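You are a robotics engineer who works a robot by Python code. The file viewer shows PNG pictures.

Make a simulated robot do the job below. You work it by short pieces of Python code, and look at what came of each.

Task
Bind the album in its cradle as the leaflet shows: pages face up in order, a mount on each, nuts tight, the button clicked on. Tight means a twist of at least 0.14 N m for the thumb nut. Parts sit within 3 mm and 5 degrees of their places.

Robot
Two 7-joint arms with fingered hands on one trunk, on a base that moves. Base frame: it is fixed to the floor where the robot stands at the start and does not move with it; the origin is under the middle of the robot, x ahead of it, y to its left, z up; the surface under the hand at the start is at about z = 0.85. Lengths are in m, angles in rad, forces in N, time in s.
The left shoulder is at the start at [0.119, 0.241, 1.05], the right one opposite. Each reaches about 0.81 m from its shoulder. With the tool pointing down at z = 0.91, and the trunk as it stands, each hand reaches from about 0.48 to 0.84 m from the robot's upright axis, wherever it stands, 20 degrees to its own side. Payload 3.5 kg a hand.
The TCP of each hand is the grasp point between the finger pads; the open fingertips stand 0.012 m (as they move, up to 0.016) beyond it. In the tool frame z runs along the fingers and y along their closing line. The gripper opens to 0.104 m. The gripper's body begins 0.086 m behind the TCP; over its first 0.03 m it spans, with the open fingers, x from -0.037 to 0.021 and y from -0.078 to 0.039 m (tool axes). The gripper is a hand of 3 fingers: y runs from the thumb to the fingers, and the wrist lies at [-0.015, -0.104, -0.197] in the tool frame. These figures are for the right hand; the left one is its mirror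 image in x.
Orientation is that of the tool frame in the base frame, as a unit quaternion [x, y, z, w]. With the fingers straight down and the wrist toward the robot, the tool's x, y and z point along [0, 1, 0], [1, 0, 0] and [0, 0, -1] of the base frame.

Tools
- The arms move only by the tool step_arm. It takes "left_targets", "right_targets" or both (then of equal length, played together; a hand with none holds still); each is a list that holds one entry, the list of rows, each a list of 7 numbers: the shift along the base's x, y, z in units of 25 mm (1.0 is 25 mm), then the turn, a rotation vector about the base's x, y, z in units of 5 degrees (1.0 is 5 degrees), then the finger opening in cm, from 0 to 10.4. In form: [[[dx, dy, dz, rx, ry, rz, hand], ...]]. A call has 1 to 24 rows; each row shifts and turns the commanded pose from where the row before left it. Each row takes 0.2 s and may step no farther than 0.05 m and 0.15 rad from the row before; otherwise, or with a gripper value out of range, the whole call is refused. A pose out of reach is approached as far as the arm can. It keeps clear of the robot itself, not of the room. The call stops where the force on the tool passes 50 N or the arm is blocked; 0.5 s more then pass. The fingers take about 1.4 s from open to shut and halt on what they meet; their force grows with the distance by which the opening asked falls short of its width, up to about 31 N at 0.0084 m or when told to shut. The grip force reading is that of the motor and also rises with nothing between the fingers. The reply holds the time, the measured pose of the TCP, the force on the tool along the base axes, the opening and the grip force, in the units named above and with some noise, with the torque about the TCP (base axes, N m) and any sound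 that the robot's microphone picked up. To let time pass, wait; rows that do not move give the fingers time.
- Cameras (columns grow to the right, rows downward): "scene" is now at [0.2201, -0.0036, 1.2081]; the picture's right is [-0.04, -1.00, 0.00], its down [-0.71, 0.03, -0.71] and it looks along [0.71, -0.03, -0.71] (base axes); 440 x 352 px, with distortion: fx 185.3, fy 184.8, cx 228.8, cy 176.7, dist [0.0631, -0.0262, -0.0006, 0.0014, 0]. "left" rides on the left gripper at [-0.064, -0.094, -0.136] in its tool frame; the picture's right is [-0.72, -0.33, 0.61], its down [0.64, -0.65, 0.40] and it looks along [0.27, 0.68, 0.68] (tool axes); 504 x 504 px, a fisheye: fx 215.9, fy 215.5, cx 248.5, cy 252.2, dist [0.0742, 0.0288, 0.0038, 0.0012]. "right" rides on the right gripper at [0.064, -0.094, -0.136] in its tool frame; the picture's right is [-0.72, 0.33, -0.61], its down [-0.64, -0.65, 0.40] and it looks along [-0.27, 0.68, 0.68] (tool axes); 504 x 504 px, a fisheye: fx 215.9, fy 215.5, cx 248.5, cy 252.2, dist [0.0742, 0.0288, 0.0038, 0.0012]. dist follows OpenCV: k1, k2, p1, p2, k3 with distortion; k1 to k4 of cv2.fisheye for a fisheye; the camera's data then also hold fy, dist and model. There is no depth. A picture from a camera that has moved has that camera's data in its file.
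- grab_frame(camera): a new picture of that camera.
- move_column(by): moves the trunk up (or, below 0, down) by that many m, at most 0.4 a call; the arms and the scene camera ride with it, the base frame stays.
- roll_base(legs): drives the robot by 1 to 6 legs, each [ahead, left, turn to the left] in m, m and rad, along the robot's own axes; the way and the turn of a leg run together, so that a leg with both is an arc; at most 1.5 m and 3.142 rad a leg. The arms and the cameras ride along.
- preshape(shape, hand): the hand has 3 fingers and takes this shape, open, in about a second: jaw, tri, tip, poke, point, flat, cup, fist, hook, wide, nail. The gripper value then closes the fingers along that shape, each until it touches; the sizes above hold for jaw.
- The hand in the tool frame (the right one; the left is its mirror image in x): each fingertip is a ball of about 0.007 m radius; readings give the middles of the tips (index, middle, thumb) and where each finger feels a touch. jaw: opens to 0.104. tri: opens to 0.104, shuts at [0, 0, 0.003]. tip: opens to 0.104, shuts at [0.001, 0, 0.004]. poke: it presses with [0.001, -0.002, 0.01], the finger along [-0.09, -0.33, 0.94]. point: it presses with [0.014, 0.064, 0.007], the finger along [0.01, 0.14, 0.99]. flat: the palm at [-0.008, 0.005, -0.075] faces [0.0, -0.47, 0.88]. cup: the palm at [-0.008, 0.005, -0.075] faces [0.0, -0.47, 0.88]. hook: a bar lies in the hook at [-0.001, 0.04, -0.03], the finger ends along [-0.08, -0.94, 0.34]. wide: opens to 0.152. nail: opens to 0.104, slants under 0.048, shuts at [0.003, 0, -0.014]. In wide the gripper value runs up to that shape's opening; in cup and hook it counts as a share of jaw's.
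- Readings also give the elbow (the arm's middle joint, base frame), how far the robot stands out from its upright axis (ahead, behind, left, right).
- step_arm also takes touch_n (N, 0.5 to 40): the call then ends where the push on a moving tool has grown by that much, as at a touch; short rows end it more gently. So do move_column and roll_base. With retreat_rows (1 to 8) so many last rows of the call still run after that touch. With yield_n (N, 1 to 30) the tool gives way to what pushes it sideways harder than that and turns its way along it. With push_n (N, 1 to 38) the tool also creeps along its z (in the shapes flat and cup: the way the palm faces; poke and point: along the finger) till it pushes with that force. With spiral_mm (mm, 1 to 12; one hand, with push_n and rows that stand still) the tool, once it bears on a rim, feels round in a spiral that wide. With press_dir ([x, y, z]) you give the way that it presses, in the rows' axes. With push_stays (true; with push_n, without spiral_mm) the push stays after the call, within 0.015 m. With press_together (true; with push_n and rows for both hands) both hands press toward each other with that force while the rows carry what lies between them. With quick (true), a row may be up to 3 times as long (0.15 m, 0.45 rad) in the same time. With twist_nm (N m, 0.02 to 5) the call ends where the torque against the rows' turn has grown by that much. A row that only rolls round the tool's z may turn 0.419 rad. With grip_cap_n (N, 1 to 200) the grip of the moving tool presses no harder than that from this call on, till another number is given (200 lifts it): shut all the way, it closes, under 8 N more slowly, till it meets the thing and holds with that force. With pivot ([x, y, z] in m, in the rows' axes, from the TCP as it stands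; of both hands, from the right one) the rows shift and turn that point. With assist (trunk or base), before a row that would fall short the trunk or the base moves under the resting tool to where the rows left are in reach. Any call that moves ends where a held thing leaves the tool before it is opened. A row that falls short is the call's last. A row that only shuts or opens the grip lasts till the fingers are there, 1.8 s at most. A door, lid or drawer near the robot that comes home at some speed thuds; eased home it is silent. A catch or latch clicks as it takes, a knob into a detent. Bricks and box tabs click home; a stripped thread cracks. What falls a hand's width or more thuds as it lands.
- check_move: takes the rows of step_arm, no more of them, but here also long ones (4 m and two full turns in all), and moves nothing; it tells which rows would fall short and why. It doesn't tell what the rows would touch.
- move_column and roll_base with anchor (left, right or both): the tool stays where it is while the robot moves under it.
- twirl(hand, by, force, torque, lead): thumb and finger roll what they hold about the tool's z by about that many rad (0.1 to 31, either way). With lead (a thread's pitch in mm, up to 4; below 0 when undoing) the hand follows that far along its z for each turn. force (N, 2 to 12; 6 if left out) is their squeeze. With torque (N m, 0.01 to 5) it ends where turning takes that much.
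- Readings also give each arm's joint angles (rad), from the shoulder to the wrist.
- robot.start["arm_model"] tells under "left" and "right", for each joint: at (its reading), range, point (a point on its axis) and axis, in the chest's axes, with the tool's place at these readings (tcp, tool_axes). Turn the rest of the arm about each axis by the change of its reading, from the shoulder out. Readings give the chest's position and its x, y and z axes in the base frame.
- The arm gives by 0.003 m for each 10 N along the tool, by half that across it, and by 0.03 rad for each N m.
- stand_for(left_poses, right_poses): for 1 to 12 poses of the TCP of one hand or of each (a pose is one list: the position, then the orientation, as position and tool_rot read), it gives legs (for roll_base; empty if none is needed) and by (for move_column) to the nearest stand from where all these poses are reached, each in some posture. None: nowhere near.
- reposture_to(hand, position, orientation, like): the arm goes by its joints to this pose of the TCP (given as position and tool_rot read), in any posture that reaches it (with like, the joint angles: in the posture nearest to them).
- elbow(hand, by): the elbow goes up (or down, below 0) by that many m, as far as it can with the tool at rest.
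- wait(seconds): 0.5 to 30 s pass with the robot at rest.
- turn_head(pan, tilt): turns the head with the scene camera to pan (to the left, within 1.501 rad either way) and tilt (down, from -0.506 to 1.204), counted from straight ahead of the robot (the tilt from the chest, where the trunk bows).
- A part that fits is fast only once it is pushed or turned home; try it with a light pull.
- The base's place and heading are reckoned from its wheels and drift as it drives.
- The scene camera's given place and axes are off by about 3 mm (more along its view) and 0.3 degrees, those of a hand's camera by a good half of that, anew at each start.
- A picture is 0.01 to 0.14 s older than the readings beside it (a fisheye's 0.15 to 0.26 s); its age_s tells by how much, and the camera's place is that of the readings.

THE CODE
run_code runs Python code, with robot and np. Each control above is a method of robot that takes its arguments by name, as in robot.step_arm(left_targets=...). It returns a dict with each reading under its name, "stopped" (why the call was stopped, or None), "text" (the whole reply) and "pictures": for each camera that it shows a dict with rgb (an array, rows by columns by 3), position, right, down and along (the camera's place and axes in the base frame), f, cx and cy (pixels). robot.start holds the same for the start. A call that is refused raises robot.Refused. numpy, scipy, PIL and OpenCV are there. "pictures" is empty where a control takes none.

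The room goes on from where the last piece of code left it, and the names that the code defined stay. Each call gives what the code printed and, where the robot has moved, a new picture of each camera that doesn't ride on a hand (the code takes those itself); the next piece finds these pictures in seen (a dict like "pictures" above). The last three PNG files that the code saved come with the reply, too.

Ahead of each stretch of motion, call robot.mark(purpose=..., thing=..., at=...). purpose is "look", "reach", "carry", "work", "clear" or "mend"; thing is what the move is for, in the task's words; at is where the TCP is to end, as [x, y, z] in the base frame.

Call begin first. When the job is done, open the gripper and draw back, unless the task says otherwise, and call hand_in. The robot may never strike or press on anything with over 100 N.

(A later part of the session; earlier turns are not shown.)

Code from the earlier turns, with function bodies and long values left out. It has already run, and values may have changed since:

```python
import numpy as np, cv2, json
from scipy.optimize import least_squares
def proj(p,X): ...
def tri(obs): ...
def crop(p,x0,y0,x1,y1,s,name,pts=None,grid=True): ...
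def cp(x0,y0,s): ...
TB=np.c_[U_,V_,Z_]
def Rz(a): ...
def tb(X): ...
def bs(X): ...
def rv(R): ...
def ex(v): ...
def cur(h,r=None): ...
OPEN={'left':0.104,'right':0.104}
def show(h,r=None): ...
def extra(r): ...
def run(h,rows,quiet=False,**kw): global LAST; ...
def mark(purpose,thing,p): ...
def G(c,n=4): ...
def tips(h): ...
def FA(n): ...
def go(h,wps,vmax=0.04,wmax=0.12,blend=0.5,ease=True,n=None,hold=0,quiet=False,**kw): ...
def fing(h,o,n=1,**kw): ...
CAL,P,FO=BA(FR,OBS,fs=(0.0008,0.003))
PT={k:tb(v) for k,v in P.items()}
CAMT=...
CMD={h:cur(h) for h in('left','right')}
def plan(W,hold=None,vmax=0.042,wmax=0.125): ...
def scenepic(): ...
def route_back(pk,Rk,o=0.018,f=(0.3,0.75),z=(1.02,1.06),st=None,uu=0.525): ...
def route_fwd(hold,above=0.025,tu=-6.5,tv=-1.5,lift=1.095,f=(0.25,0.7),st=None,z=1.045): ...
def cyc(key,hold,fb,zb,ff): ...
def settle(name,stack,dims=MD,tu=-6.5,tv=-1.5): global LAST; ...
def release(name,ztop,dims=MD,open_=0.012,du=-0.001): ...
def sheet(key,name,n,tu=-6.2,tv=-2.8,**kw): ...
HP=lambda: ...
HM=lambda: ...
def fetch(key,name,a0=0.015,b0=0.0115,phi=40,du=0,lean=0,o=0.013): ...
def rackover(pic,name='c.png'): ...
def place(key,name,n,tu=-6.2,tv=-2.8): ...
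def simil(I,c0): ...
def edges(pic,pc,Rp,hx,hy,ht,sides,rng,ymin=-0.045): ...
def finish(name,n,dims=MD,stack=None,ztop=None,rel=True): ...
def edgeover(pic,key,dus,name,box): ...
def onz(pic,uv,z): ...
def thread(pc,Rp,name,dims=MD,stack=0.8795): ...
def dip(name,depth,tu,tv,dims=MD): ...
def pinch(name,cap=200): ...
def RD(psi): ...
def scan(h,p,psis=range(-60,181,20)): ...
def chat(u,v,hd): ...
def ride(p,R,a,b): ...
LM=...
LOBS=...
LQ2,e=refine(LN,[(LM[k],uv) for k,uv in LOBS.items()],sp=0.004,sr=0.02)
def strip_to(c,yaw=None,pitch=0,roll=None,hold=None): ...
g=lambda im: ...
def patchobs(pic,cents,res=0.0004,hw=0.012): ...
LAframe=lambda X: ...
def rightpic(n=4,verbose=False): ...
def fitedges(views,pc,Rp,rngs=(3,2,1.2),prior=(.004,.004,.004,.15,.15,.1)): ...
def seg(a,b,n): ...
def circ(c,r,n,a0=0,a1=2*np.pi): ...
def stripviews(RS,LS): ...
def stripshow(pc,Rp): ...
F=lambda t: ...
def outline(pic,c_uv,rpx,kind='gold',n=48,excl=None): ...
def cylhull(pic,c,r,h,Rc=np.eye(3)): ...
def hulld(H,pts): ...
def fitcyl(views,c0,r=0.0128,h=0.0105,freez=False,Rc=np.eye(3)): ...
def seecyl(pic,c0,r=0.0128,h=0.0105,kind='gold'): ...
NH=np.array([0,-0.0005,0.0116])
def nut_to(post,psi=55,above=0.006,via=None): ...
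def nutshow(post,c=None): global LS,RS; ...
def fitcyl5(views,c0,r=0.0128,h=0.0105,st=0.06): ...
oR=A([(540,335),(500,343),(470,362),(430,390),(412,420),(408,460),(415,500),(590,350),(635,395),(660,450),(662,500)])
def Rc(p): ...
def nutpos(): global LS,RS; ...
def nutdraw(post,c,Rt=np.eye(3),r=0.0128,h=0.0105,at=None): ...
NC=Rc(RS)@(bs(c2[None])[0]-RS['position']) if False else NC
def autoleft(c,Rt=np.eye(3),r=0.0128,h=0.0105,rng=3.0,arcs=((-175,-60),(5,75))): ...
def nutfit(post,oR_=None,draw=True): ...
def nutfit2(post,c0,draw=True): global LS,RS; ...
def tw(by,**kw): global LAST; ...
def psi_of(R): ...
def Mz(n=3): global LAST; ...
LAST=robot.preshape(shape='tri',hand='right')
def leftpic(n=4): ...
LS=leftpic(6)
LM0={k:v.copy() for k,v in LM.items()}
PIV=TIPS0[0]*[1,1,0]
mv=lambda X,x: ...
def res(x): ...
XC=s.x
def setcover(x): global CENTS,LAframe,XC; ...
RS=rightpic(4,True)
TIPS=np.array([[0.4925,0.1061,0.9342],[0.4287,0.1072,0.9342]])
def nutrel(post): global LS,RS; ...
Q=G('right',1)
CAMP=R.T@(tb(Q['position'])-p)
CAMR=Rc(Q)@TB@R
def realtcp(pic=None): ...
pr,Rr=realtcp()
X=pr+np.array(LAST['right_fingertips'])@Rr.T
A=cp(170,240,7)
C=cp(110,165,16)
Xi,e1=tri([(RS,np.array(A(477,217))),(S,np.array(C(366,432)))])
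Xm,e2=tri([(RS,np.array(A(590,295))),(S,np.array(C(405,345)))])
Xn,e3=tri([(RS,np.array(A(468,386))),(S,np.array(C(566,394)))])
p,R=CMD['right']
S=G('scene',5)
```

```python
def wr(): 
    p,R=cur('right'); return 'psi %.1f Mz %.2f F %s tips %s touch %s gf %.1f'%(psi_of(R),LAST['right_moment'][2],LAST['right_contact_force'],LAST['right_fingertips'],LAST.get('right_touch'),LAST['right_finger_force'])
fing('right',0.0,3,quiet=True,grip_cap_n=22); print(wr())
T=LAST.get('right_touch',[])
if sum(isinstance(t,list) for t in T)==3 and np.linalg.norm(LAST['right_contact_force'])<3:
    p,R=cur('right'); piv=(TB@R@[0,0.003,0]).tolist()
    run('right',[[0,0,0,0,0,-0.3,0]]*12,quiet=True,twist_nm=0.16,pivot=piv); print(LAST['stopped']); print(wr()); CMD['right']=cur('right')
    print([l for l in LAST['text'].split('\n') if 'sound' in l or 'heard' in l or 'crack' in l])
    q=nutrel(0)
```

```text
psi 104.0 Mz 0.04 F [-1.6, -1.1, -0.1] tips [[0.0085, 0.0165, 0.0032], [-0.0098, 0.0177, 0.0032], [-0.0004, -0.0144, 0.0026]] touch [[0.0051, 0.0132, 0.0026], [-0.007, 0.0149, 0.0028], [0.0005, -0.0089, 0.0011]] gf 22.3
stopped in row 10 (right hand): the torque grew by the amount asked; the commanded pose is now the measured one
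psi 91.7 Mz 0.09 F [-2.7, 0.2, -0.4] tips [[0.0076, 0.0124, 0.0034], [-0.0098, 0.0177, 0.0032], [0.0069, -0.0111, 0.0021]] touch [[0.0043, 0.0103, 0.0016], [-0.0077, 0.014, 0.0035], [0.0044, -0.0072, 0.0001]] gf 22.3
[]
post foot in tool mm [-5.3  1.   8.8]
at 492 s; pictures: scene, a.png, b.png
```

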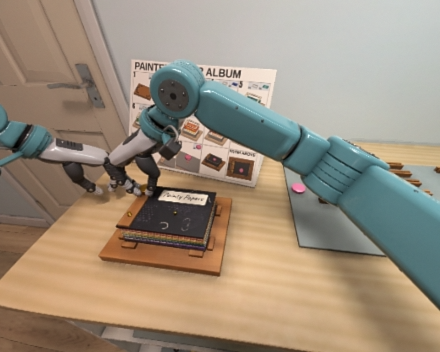

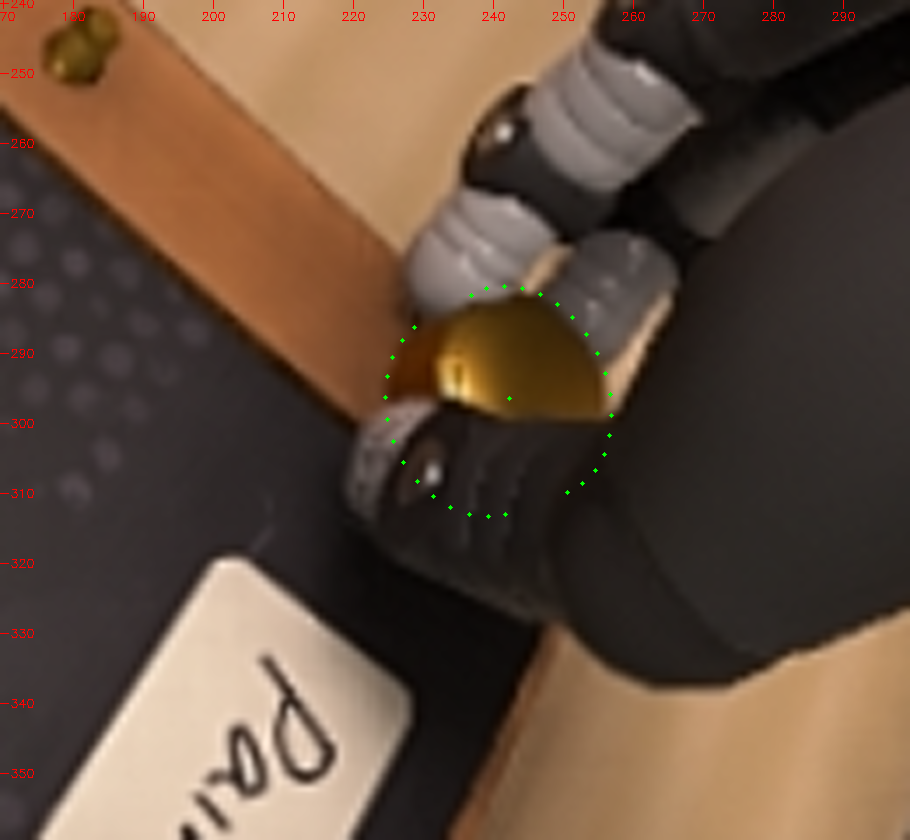

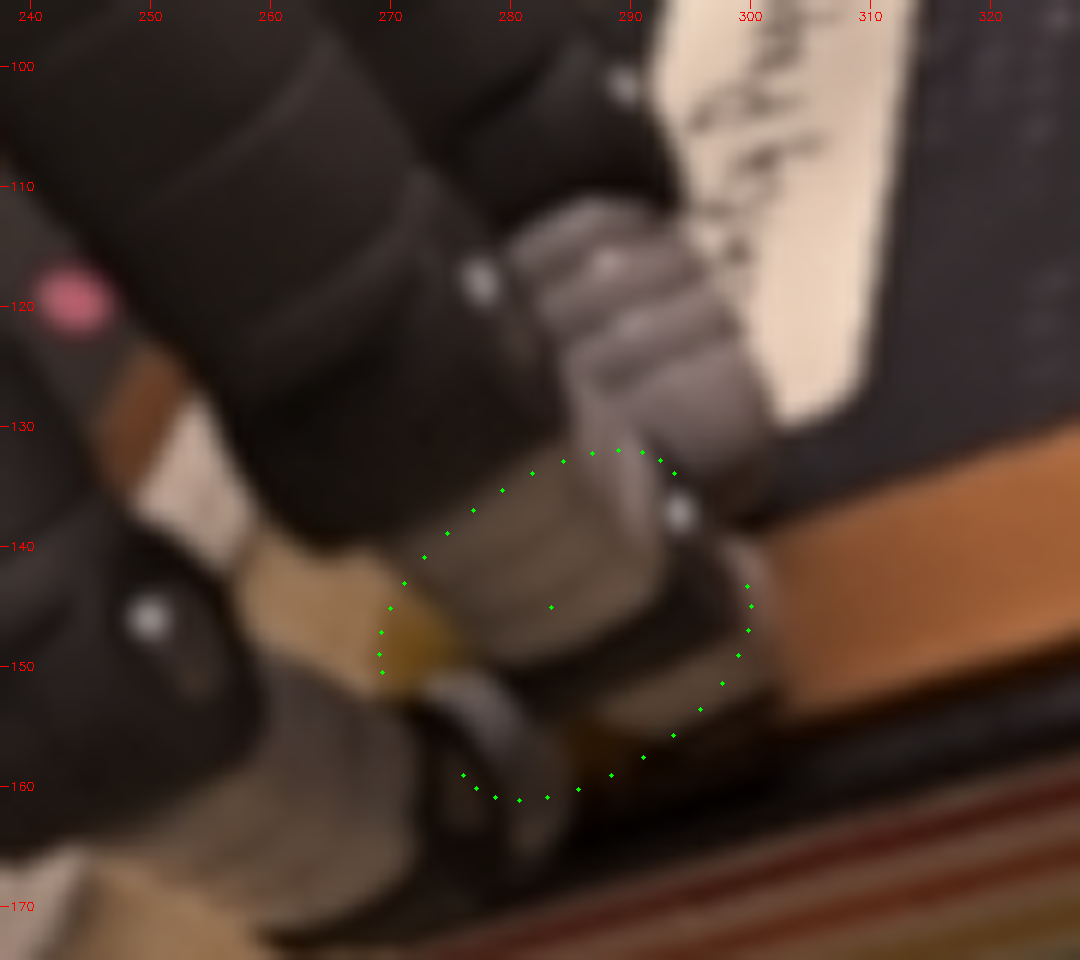

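```python
OPEN['right']=0.0
fing('right',0.034,1,quiet=True); print(wr())
p,R=cur('right'); CMD['right']=(p,R); Rn=RD(106)
q=nutrel(0); print(p)
go('right',[(np.array([0.4958,0.1035,p[2]+0.0005]),Rn,0.034)],vmax=0.004,wmax=0.1,quiet=True); print(wr(),cur('right')[0])
q=nutrel(0); S=G('scene',5); crop(S,110,165,170,210,16,'c.png')
```

```text
psi 91.6 Mz 0.03 F [-1.0, 0.8, -0.2] tips [[0.0076, 0.0245, 0.0046], [-0.009, 0.0245, 0.0034], [0.0002, -0.0251, 0.0032]] touch None gf 0.0
post foot in tool mm [-4.   1.3  9.7]
[0.4912 0.1014 0.9362]
psi 106.0 Mz 0.01 F [1.3, 0.4, -0.7] tips [[0.0076, 0.0245, 0.0046], [-0.009, 0.0245, 0.0034], [0.0002, -0.0251, 0.0032]] touch None gf 0.0 [0.4965 0.1036 0.9375]
post foot in tool mm [-0.4 -0.3 10.2]
at 495 s; pictures: scene, a.png, b.png, c.png
```

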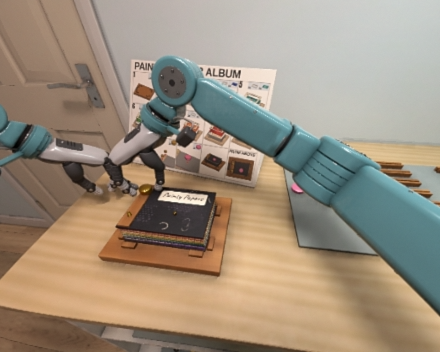

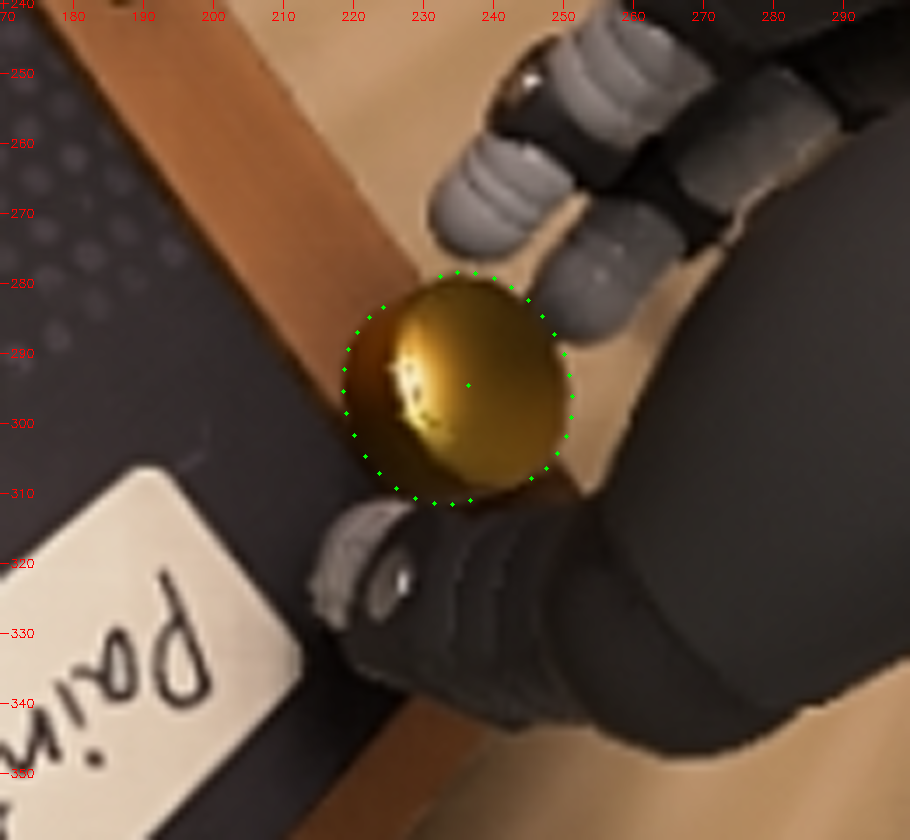

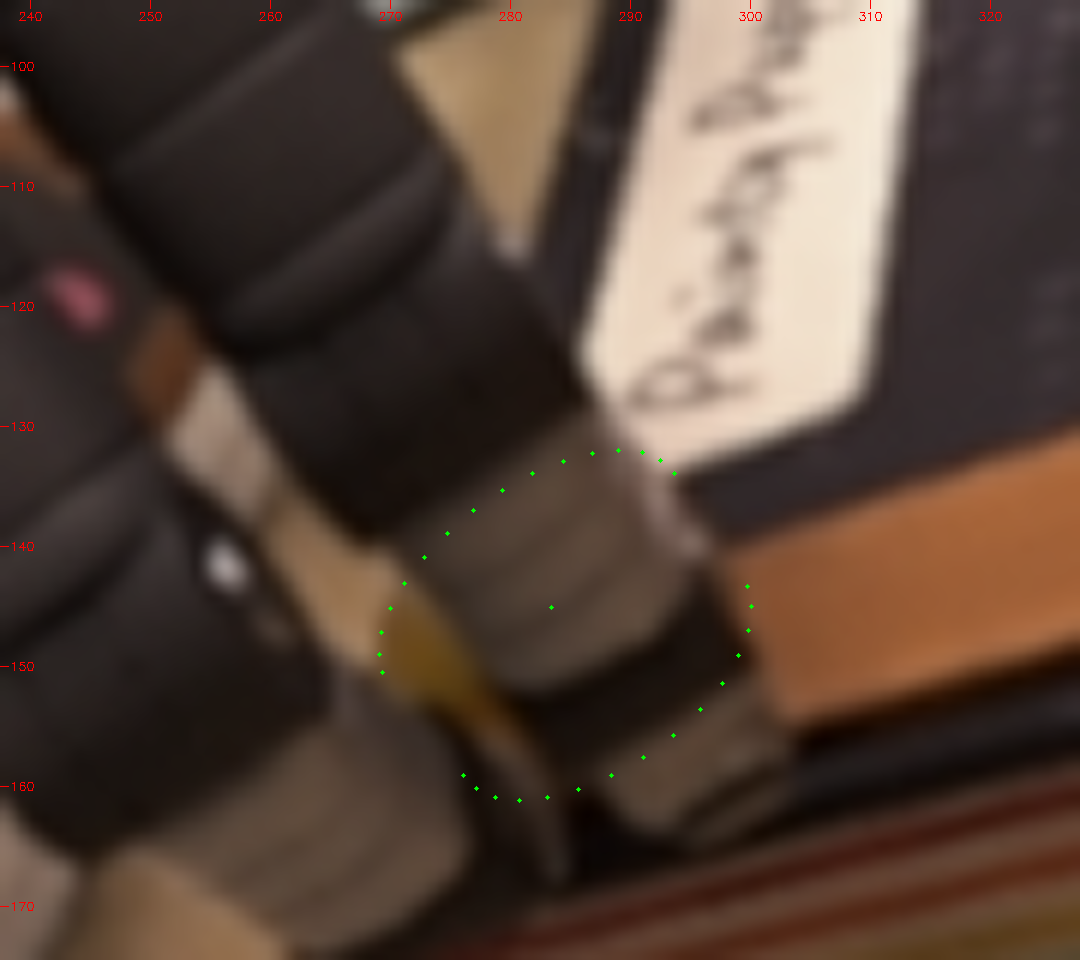

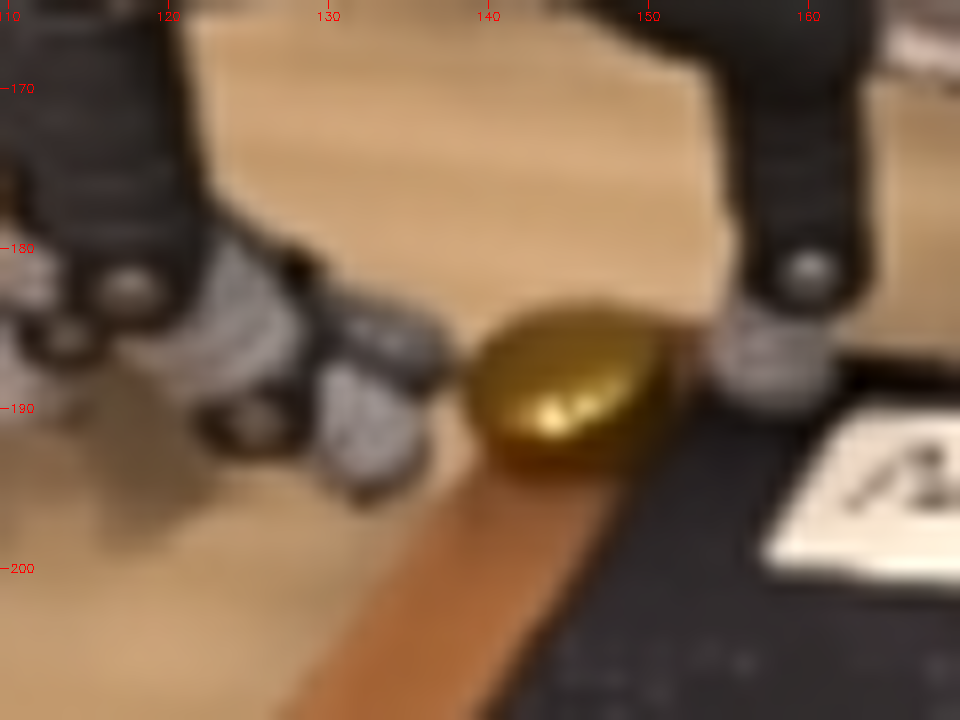

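```python
def tighten(cap=26,tn=0.19,step=0.5,n=11):
    fing('right',0.0,2,quiet=True,grip_cap_n=cap); print(wr())
    if LAST['right_finger_force']<cap-6: fing('right',0.0,1,quiet=True); print(wr())
    T=LAST.get('right_touch',[])
    if sum(isinstance(t,list) for t in T)==3 and np.linalg.norm(LAST['right_contact_force'])<4.5:
        p,R=cur('right'); piv=(TB@R@[0,-0.007,0]).tolist()
        run('right',[[0,0,0,0,0,-step,0]]*n,quiet=True,twist_nm=tn,pivot=piv); print(LAST['stopped']); print(wr()); CMD['right']=cur('right')
        print([l for l in LAST['text'].split('\n') if not l.startswith(('left','right','chest','head','trunk','robot x','stands'))])
        return True
    return False
mark('work','thumb nut',CMD['right'][0])
tighten(); q=nutrel(0)
```

```text
psi 105.9 Mz 0.00 F [-1.4, -0.2, -0.7] tips [[0.0091, 0.0168, 0.0031], [-0.0094, 0.0151, 0.0025], [0.0009, -0.0147, 0.0017]] touch [[0.0061, 0.0138, 0.0036], [-0.0067, 0.0117, 0.0032], [0.0002, -0.0106, 0.0009]] gf 18.3
psi 105.9 Mz -0.03 F [-1.5, -0.3, -0.5] tips [[0.0091, 0.0168, 0.0031], [-0.0094, 0.0151, 0.0025], [0.0009, -0.0147, 0.0017]] touch [[0.0064, 0.0136, 0.0032], [-0.007, 0.0117, 0.0028], [-0.0002, -0.0103, 0.001]] gf 18.6
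stopped in row 9 (right hand): the torque grew by the amount asked; the commanded pose is now the measured one
psi 86.1 Mz 0.20 F [-1.4, -0.2, 0.2] tips [[0.0091, 0.0158, 0.0032], [-0.0086, 0.0148, 0.0031], [-0.0021, -0.0146, 0.0014]] touch [[0.0074, 0.0126, 0.003], [-0.0072, 0.0106, 0.0027], [-0.0012, -0.0107, 0.001]] gf 25.7
['time: 500.5', 'stopped in row 9 (right hand): the torque grew by the amount asked; the commanded pose is now the measured one']
post foot in tool mm [ 0.5 -0.7  8.7]
at 501 s; pictures: scene, a.png, b.png
```

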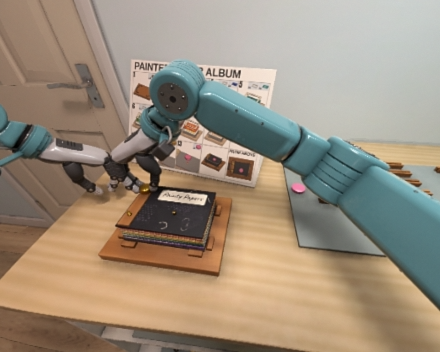

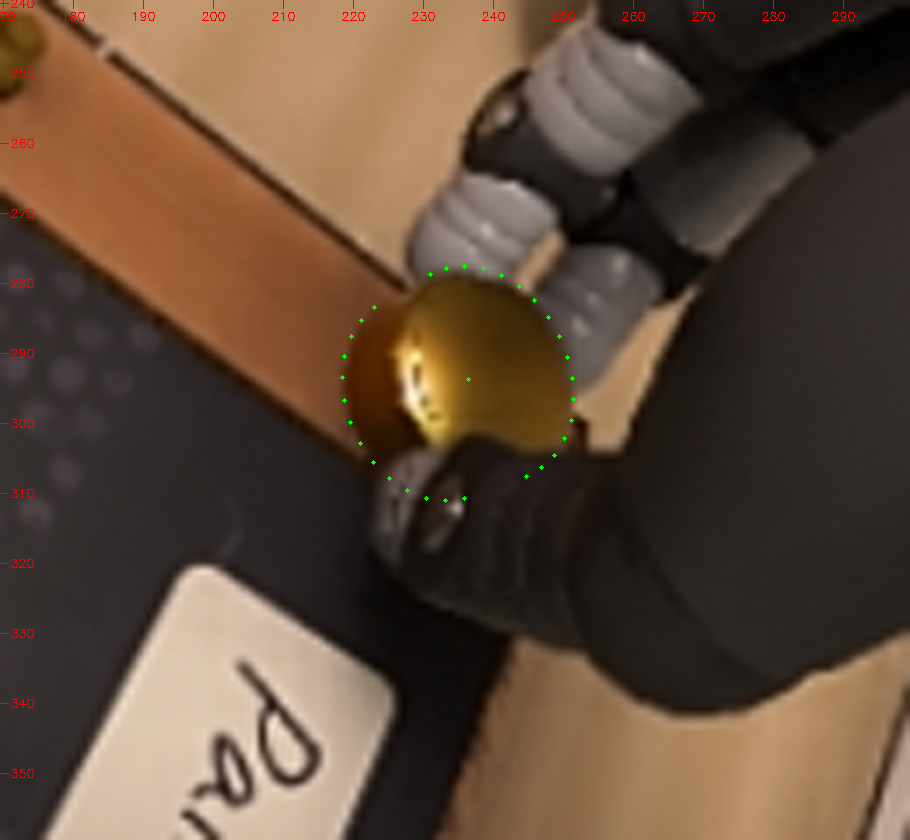

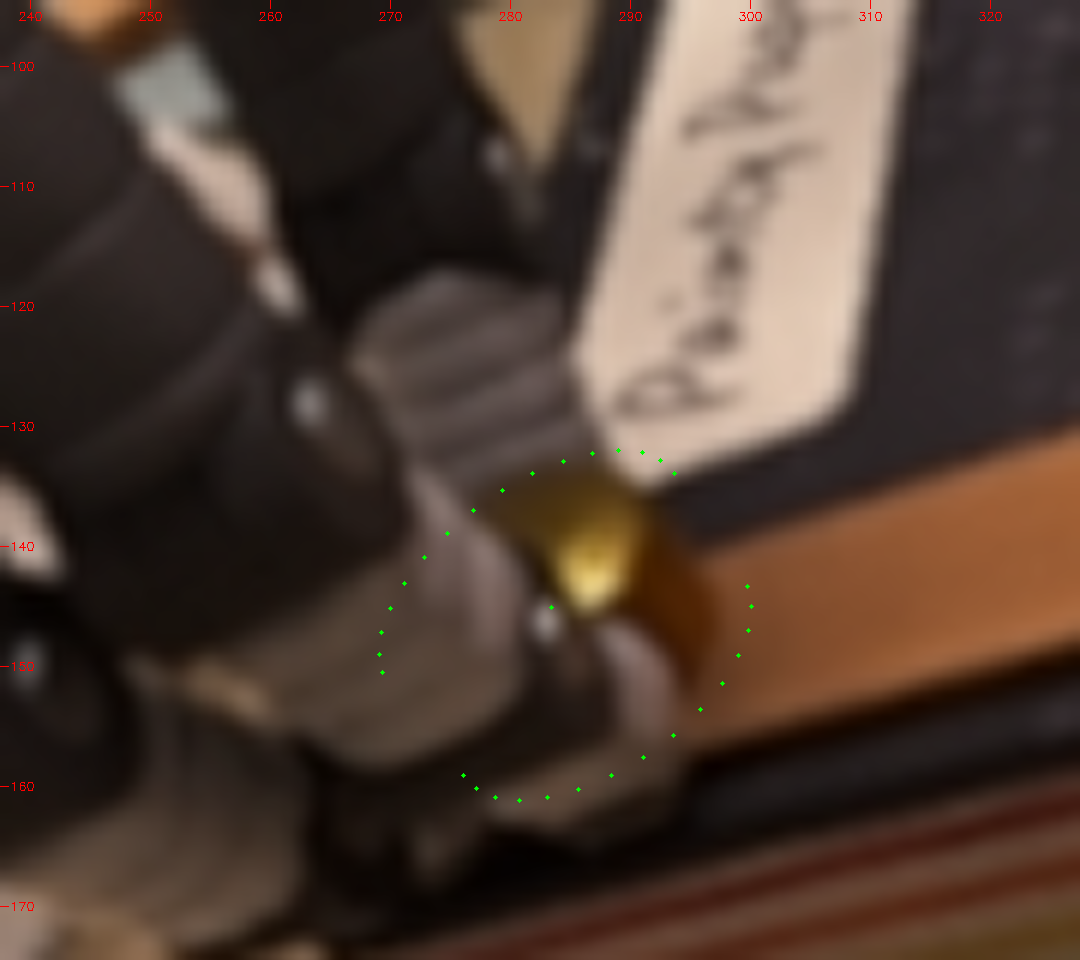

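```python
OPEN['right']=0.0; p,R=cur('right'); CMD['right']=(p,R)
mark('clear','thumb nut',p+[0,0,0.03])
fing('right',0.036,1,quiet=True); print(wr())
ph=np.array([0.5635,-0.3625,0.925]); Rh=RD(-8); w=rv(Rh@R.T); F=lambda t: ex(t*w)@R
W=[(p+[0,0,0.028],R,0.04),([0.51,-0.06,0.98],F(0.35),0.06),([0.555,-0.32,0.955],F(0.92),0.08),(ph,Rh,0.09)]
if plan(W,None,0.045,0.14):
    mark('reach','thumb nut',ph-[0,0,0.054])
    go('right',W,vmax=0.045,wmax=0.14,quiet=True); show('right')
    LAST=robot.preshape(shape='tip',hand='right'); OPEN['right']=0.104; print(LAST['right_fingertips'],LAST['time'])
    LS=leftpic(6); crop(LS,250,70,415,200,7,'b.png',proj(LS,bs(np.vstack([TIPS,[LM[k] for k in LM if k[:2] in('fc','la','st')]]))))
    S=G('scene',6); crop(S,88,175,240,285,7,'c.png')
    RN=G('right',4); crop(RN,130,230,330,430,5,'a.png',proj(RN,bs(np.array([PT['nutA']]))))
```

```text
psi 85.7 Mz 0.01 F [0.3, -0.6, -0.6] tips [[0.0096, 0.0246, 0.0034], [-0.0085, 0.0248, 0.0041], [0.0002, -0.0257, 0.0025]] touch None gf 0.0
15 rows {'hand-leaf': (0.096, 9), 'hand-rack': (0.945, 1), 'hand-table': (0.027, 15)} 
 arm {'leaf': (0.201, 0), 'rack': (1.0, 0), 'table': (0.168, 0)}
every row is in reach
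right fingertips at the last pose, as now bent (base frame): [[0.65, -0.21, 0.921], [0.651, -0.228, 0.921], [0.6, -0.224, 0.922]]
right t 505.8 p [ 0.564  -0.3619  0.9241] F [-0.4 -0.1 -0.4] M [-0.03  0.01  0.01] open 0.0917 gf 0.0 q [1.48, 1.457, -0.871, 2.37, 1.145, -1.679, 1.285] stop None
[[0.0008, 0.0572, 0.0029], [-0.0089, -0.0037, -0.046], [-0.0005, -0.0584, 0.0013]] 506.7
at 507 s; pictures: scene, b.png, c.png, a.png
```

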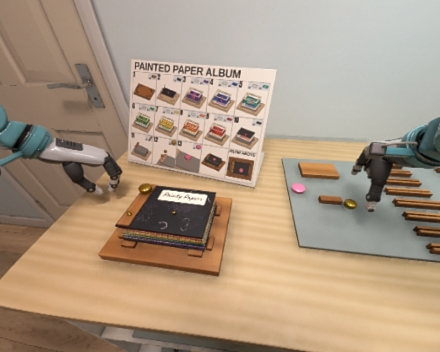

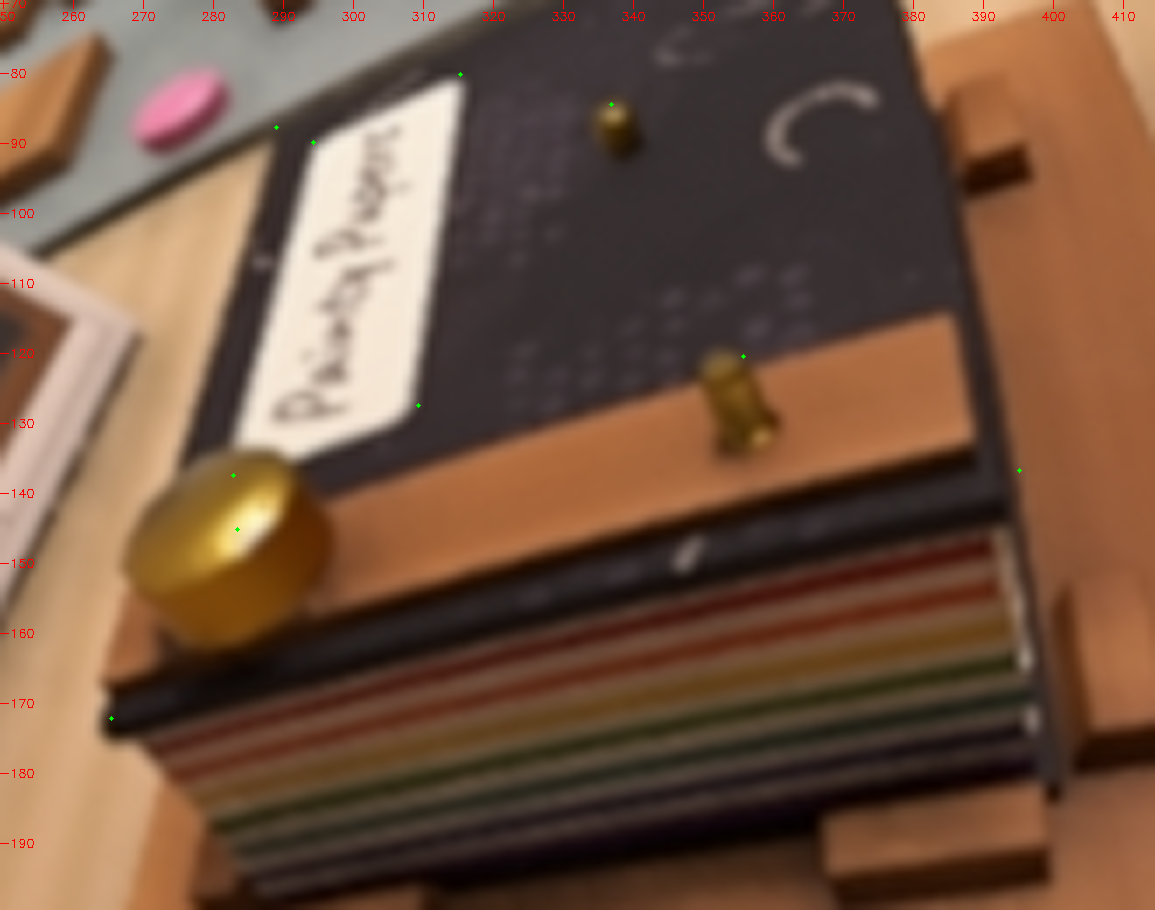

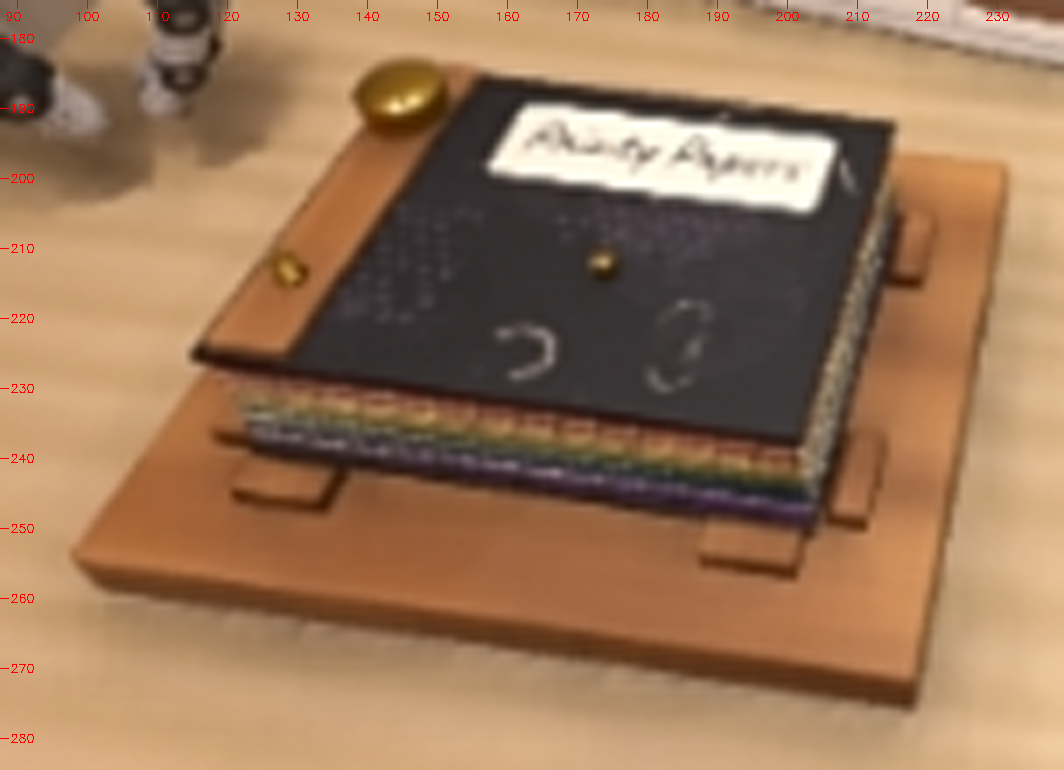

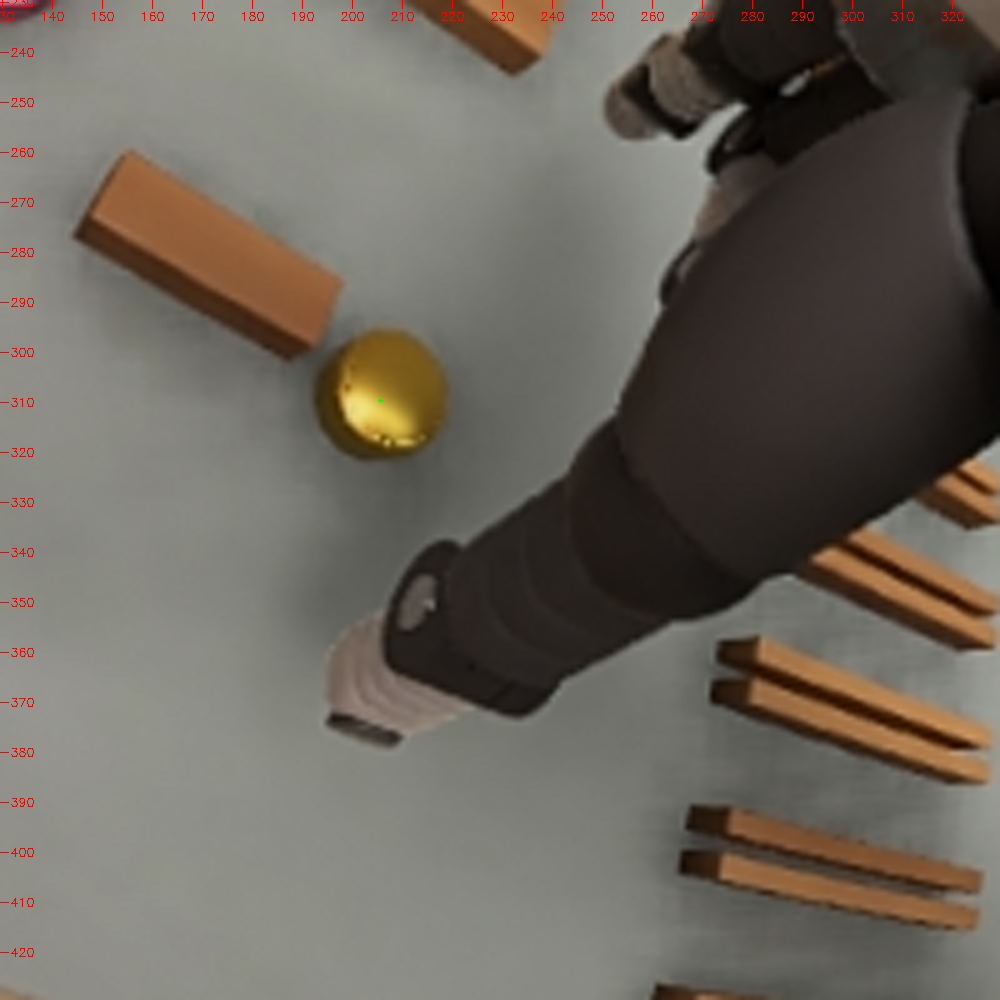

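```python
A=lambda x,y: np.array(cp(250,70,7)(x,y)); B=lambda x,y: np.array(cp(88,175,7)(x,y))
Ln={'lab_nr':A(465,76),'lab_fr':A(312,143),'lab_nl':A(412,422),'stud_top':A(616,112),'fc_nl':A(1008,496),'fc_fl':A(101,718)}
Sn={'fc_fr':B(895,124),'lab_fl':B(524,102),'lab_fr':B(839,138),'lab_nl':B(486,174),'lab_nr':B(814,214),'fc_nl':B(190,353)}
def res(x):
    r=[(proj(LQ2,bs(mv(LM0[k],x)))[0]-proj(LQ2,bs(LM0[k][None]))[0])-(uv-LOBS[k]) for k,uv in Ln.items()]
    r+=[proj(S,bs(mv(LM0[k],x)))[0]-uv for k,uv in Sn.items()]
    return np.concatenate(r)
s=least_squares(res,XC,x_scale=1e-3); print('cover',s.x[:2]*1e3,np.degrees(s.x[2]),np.round(s.fun,1))
old=XC.copy(); setcover(s.x)
TIPS=mv((TIPS-PIV-[old[0],old[1],0])@Rz(old[2])+PIV,XC); print(TIPS,proj(LS,bs(TIPS)),A(722,361))
cA,md,n=fitcyl([(RN,seecyl(RN,np.r_[PT['nutA'][:2]+[0.001,0],0.859]))],np.r_[PT['nutA'][:2],0.859]); print(cA,md,n)
Rn=RD(-8); pn=np.r_[cA[:2],0.878]-Rn@[0.0,-0.001,0]
go('right',[(pn+[0,0,0.02],Rn,0.04),(pn,Rn,0.034)],vmax=0.014,wmax=0.08,hold=1,quiet=True); show('right'); print(LAST['right_fingertips'])
RN3=G('right',4); o=seecyl(RN3,cA); cA2,md,n=fitcyl([(RN3,o)],cA); p,R=cur('right'); print(cA2,md,n,'in tool',R.T@(cA2-p))
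crop(RN3,170,235,300,350,8,'a.png',np.vstack([cylhull(RN3,cA2,0.0128,0.0105)[::3,0],proj(RN3,bs(tips('right')))]))
```

```text
cover [ 8.053  -2.6945] -3.079466139028108 [ 0.3 -0.5  0.1 -0.3  0.2 -0.5 -0.2  0.1 -0.5 -0.4  0.   0.8 -0.3 -0.4  0.4  0.3 -0.3  0.1 -0.3 -0.1 -0.4 -0.4 -0.1  0.4]
[[0.4941 0.107  0.9342]
 [0.4303 0.1092 0.9342]] [[281.71   146.3392]
 [353.7664 122.4792]] [352.6429 121.0714]
[ 0.5648 -0.3635  0.859 ] 0.16 41
right t 508.7 p [ 0.5644 -0.3636  0.8781] F [ 0.9 -0.1 -0.6] M [0.   0.01 0.02] open 0.0361 gf 0.1 q [1.361, 1.492, -0.948, 2.396, 1.012, -1.548, 1.342] stop None
[[-0.0004, 0.0228, 0.0041], [-0.0088, -0.0041, -0.0473], [0.0005, -0.0273, 0.0034]]
[ 0.5647 -0.3632  0.859 ] 0.14 30 in tool [0.0005 0.0003 0.0191]
at 509 s; pictures: scene, a.png
```

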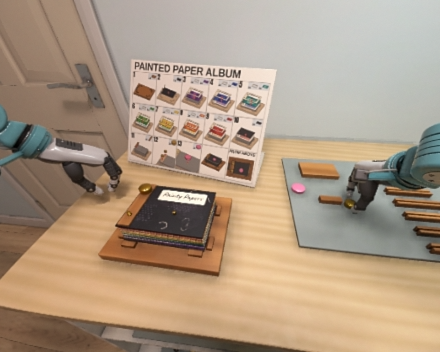

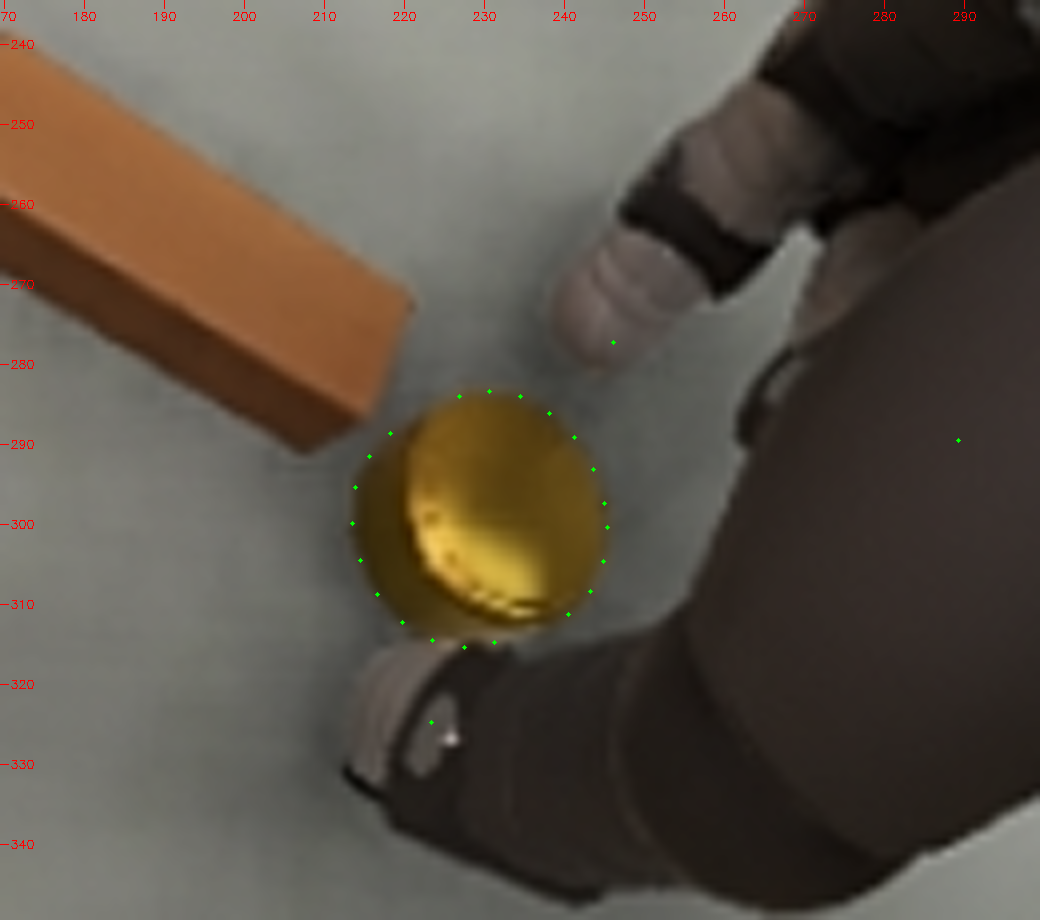

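```python
p,R=CMD['right']
go('right',[(p+R@[0.0003,0.001,0.0062],R,0.034)],n=2,ease=False,quiet=True); show('right')
fing('right',0.034,3,quiet=True,push_n=2); show('right'); print(LAST.get('right_touch'))
if LAST.get('right_touch') is None: fing('right',0.034,2,quiet=True,push_n=2); show('right'); print(LAST.get('right_touch'))
fing('right',0.0,3,quiet=True,push_n=1,grip_cap_n=14); print(wr(),cur('right')[0])
if LAST['right_finger_force']<8: fing('right',0.0,2,quiet=True); print(wr(),cur('right')[0])
if LAST['right_finger_force']>8 and LAST['right_opening']>0.018:
    CMD['right']=(cur('right')[0],CMD['right'][1]); p,R=CMD['right']
    mark('carry','thumb nut',TIPS[1]+[0,0,0.012])
    go('right',[(p+[0,0,0.024],R,0)],vmax=0.01,quiet=True); print(wr())
Q=G('right',3); p,R=cur('right'); crop(Q,180,240,300,350,8,'a.png',oR)
```

```text
right t 509.5 p [ 0.5666 -0.3622  0.8717] F [-0.2 -0.8  1.6] M [-0.03 -0.02 -0.01] open 0.0344 gf 0.0 q [1.346, 1.491, -0.958, 2.396, 0.993, -1.534, 1.353] stop None
right t 510.3 p [ 0.5668 -0.3625  0.8715] F [0.8 0.4 1.8] M [ 0.04 -0.04 -0.01] open 0.0344 gf 0.1 q [1.346, 1.492, -0.958, 2.396, 0.99, -1.532, 1.353] stop None
[[0.0032, 0.026, 0.0114], None, None]
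psi -8.6 Mz 0.00 F [0.6, 0.1, 0.4] tips [[-0.0006, 0.0174, 0.0043], [-0.0084, -0.0042, -0.0472], [-0.0001, -0.0174, 0.0034]] touch [[0.0003, 0.0123, 0.0027], None, [0.0006, -0.0116, 0.0006]] gf 14.1 [ 0.5668 -0.3625  0.8716]
psi -8.6 Mz -0.02 F [0.1, 0.7, 0.1] tips [[-0.0006, 0.0174, 0.0043], [-0.0092, -0.0026, -0.0583], [-0.0001, -0.0174, 0.0034]] touch [[0.0004, 0.0127, 0.0023], None, [0.0008, -0.0121, 0.0004]] gf 13.8
at 513 s; pictures: scene, a.png
```

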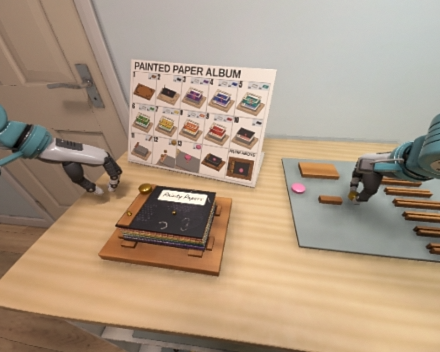

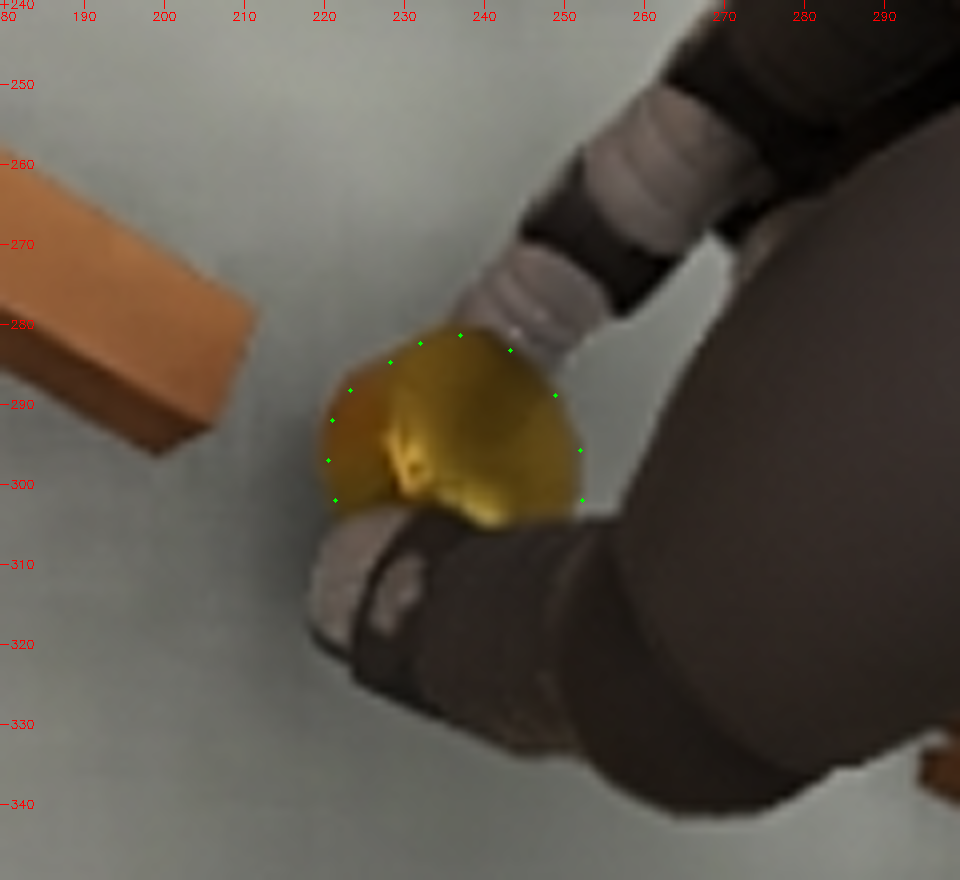

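```python
print(CMD['right'],OPEN['right'],cur('right'))
print(TIPS,NH,NC)
```

```text
(array([ 0.5668, -0.3625,  0.8956]), array([[ 0.1392,  0.9903,  0.    ],
       [ 0.9903, -0.1392,  0.    ],
       [ 0.    ,  0.    , -1.    ]])) 0.0 (array([ 0.5645, -0.364 ,  0.895 ]), array([[ 0.1487,  0.9889, -0.0017],
       [ 0.9889, -0.1487, -0.0011],
       [-0.0014, -0.0015, -1.    ]]))
[[0.4941 0.107  0.9342]
 [0.4303 0.1092 0.9342]] [ 0.     -0.0005  0.0116] [-0.0134  0.0399  0.1792]
at 513 s; pictures: none, as the robot has not moved
```

```python
S=G('scene',3); Rr_=G('right',3); L=G('left',3)
crop(S,0,0,440,352,2,'a.png'); crop(Rr_,0,0,504,504,2,'b.png'); crop(L,0,0,504,504,2,'c.png')
post=1;psi=75;above=0.006
R1=RD(psi); p1=TIPS[post]+[0,0,above]-R1@NH
p,R=CMD['right']; w=rv(R1@R.T); F=lambda t: ex(t*w)@R
W=[(p+[-0.005,0.03,0.045],F(0.1),0),([0.5*p[0]+0.5*p1[0],-0.09,0.978],F(0.55),0),(p1+[0,-0.03,0.018],F(0.97),0),(p1,R1,0)]
print(plan(W,None,0.04,0.12))
```

```text
16 rows {'hand-leaf': (0.103, 6), 'hand-rack': (0.945, 1), 'hand-table': (0.013, 1)} 
 arm {'leaf': (0.22, 16), 'rack': (1.0, 0), 'table': (0.175, 5)}
every row is in reach
right fingertips at the last pose, as now bent (base frame): [[0.388, 0.225, 0.948], [0.397, 0.205, 1.01], [0.387, 0.191, 0.949]]
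True
at 513 s; pictures: scene, a.png, b.png, c.png
```

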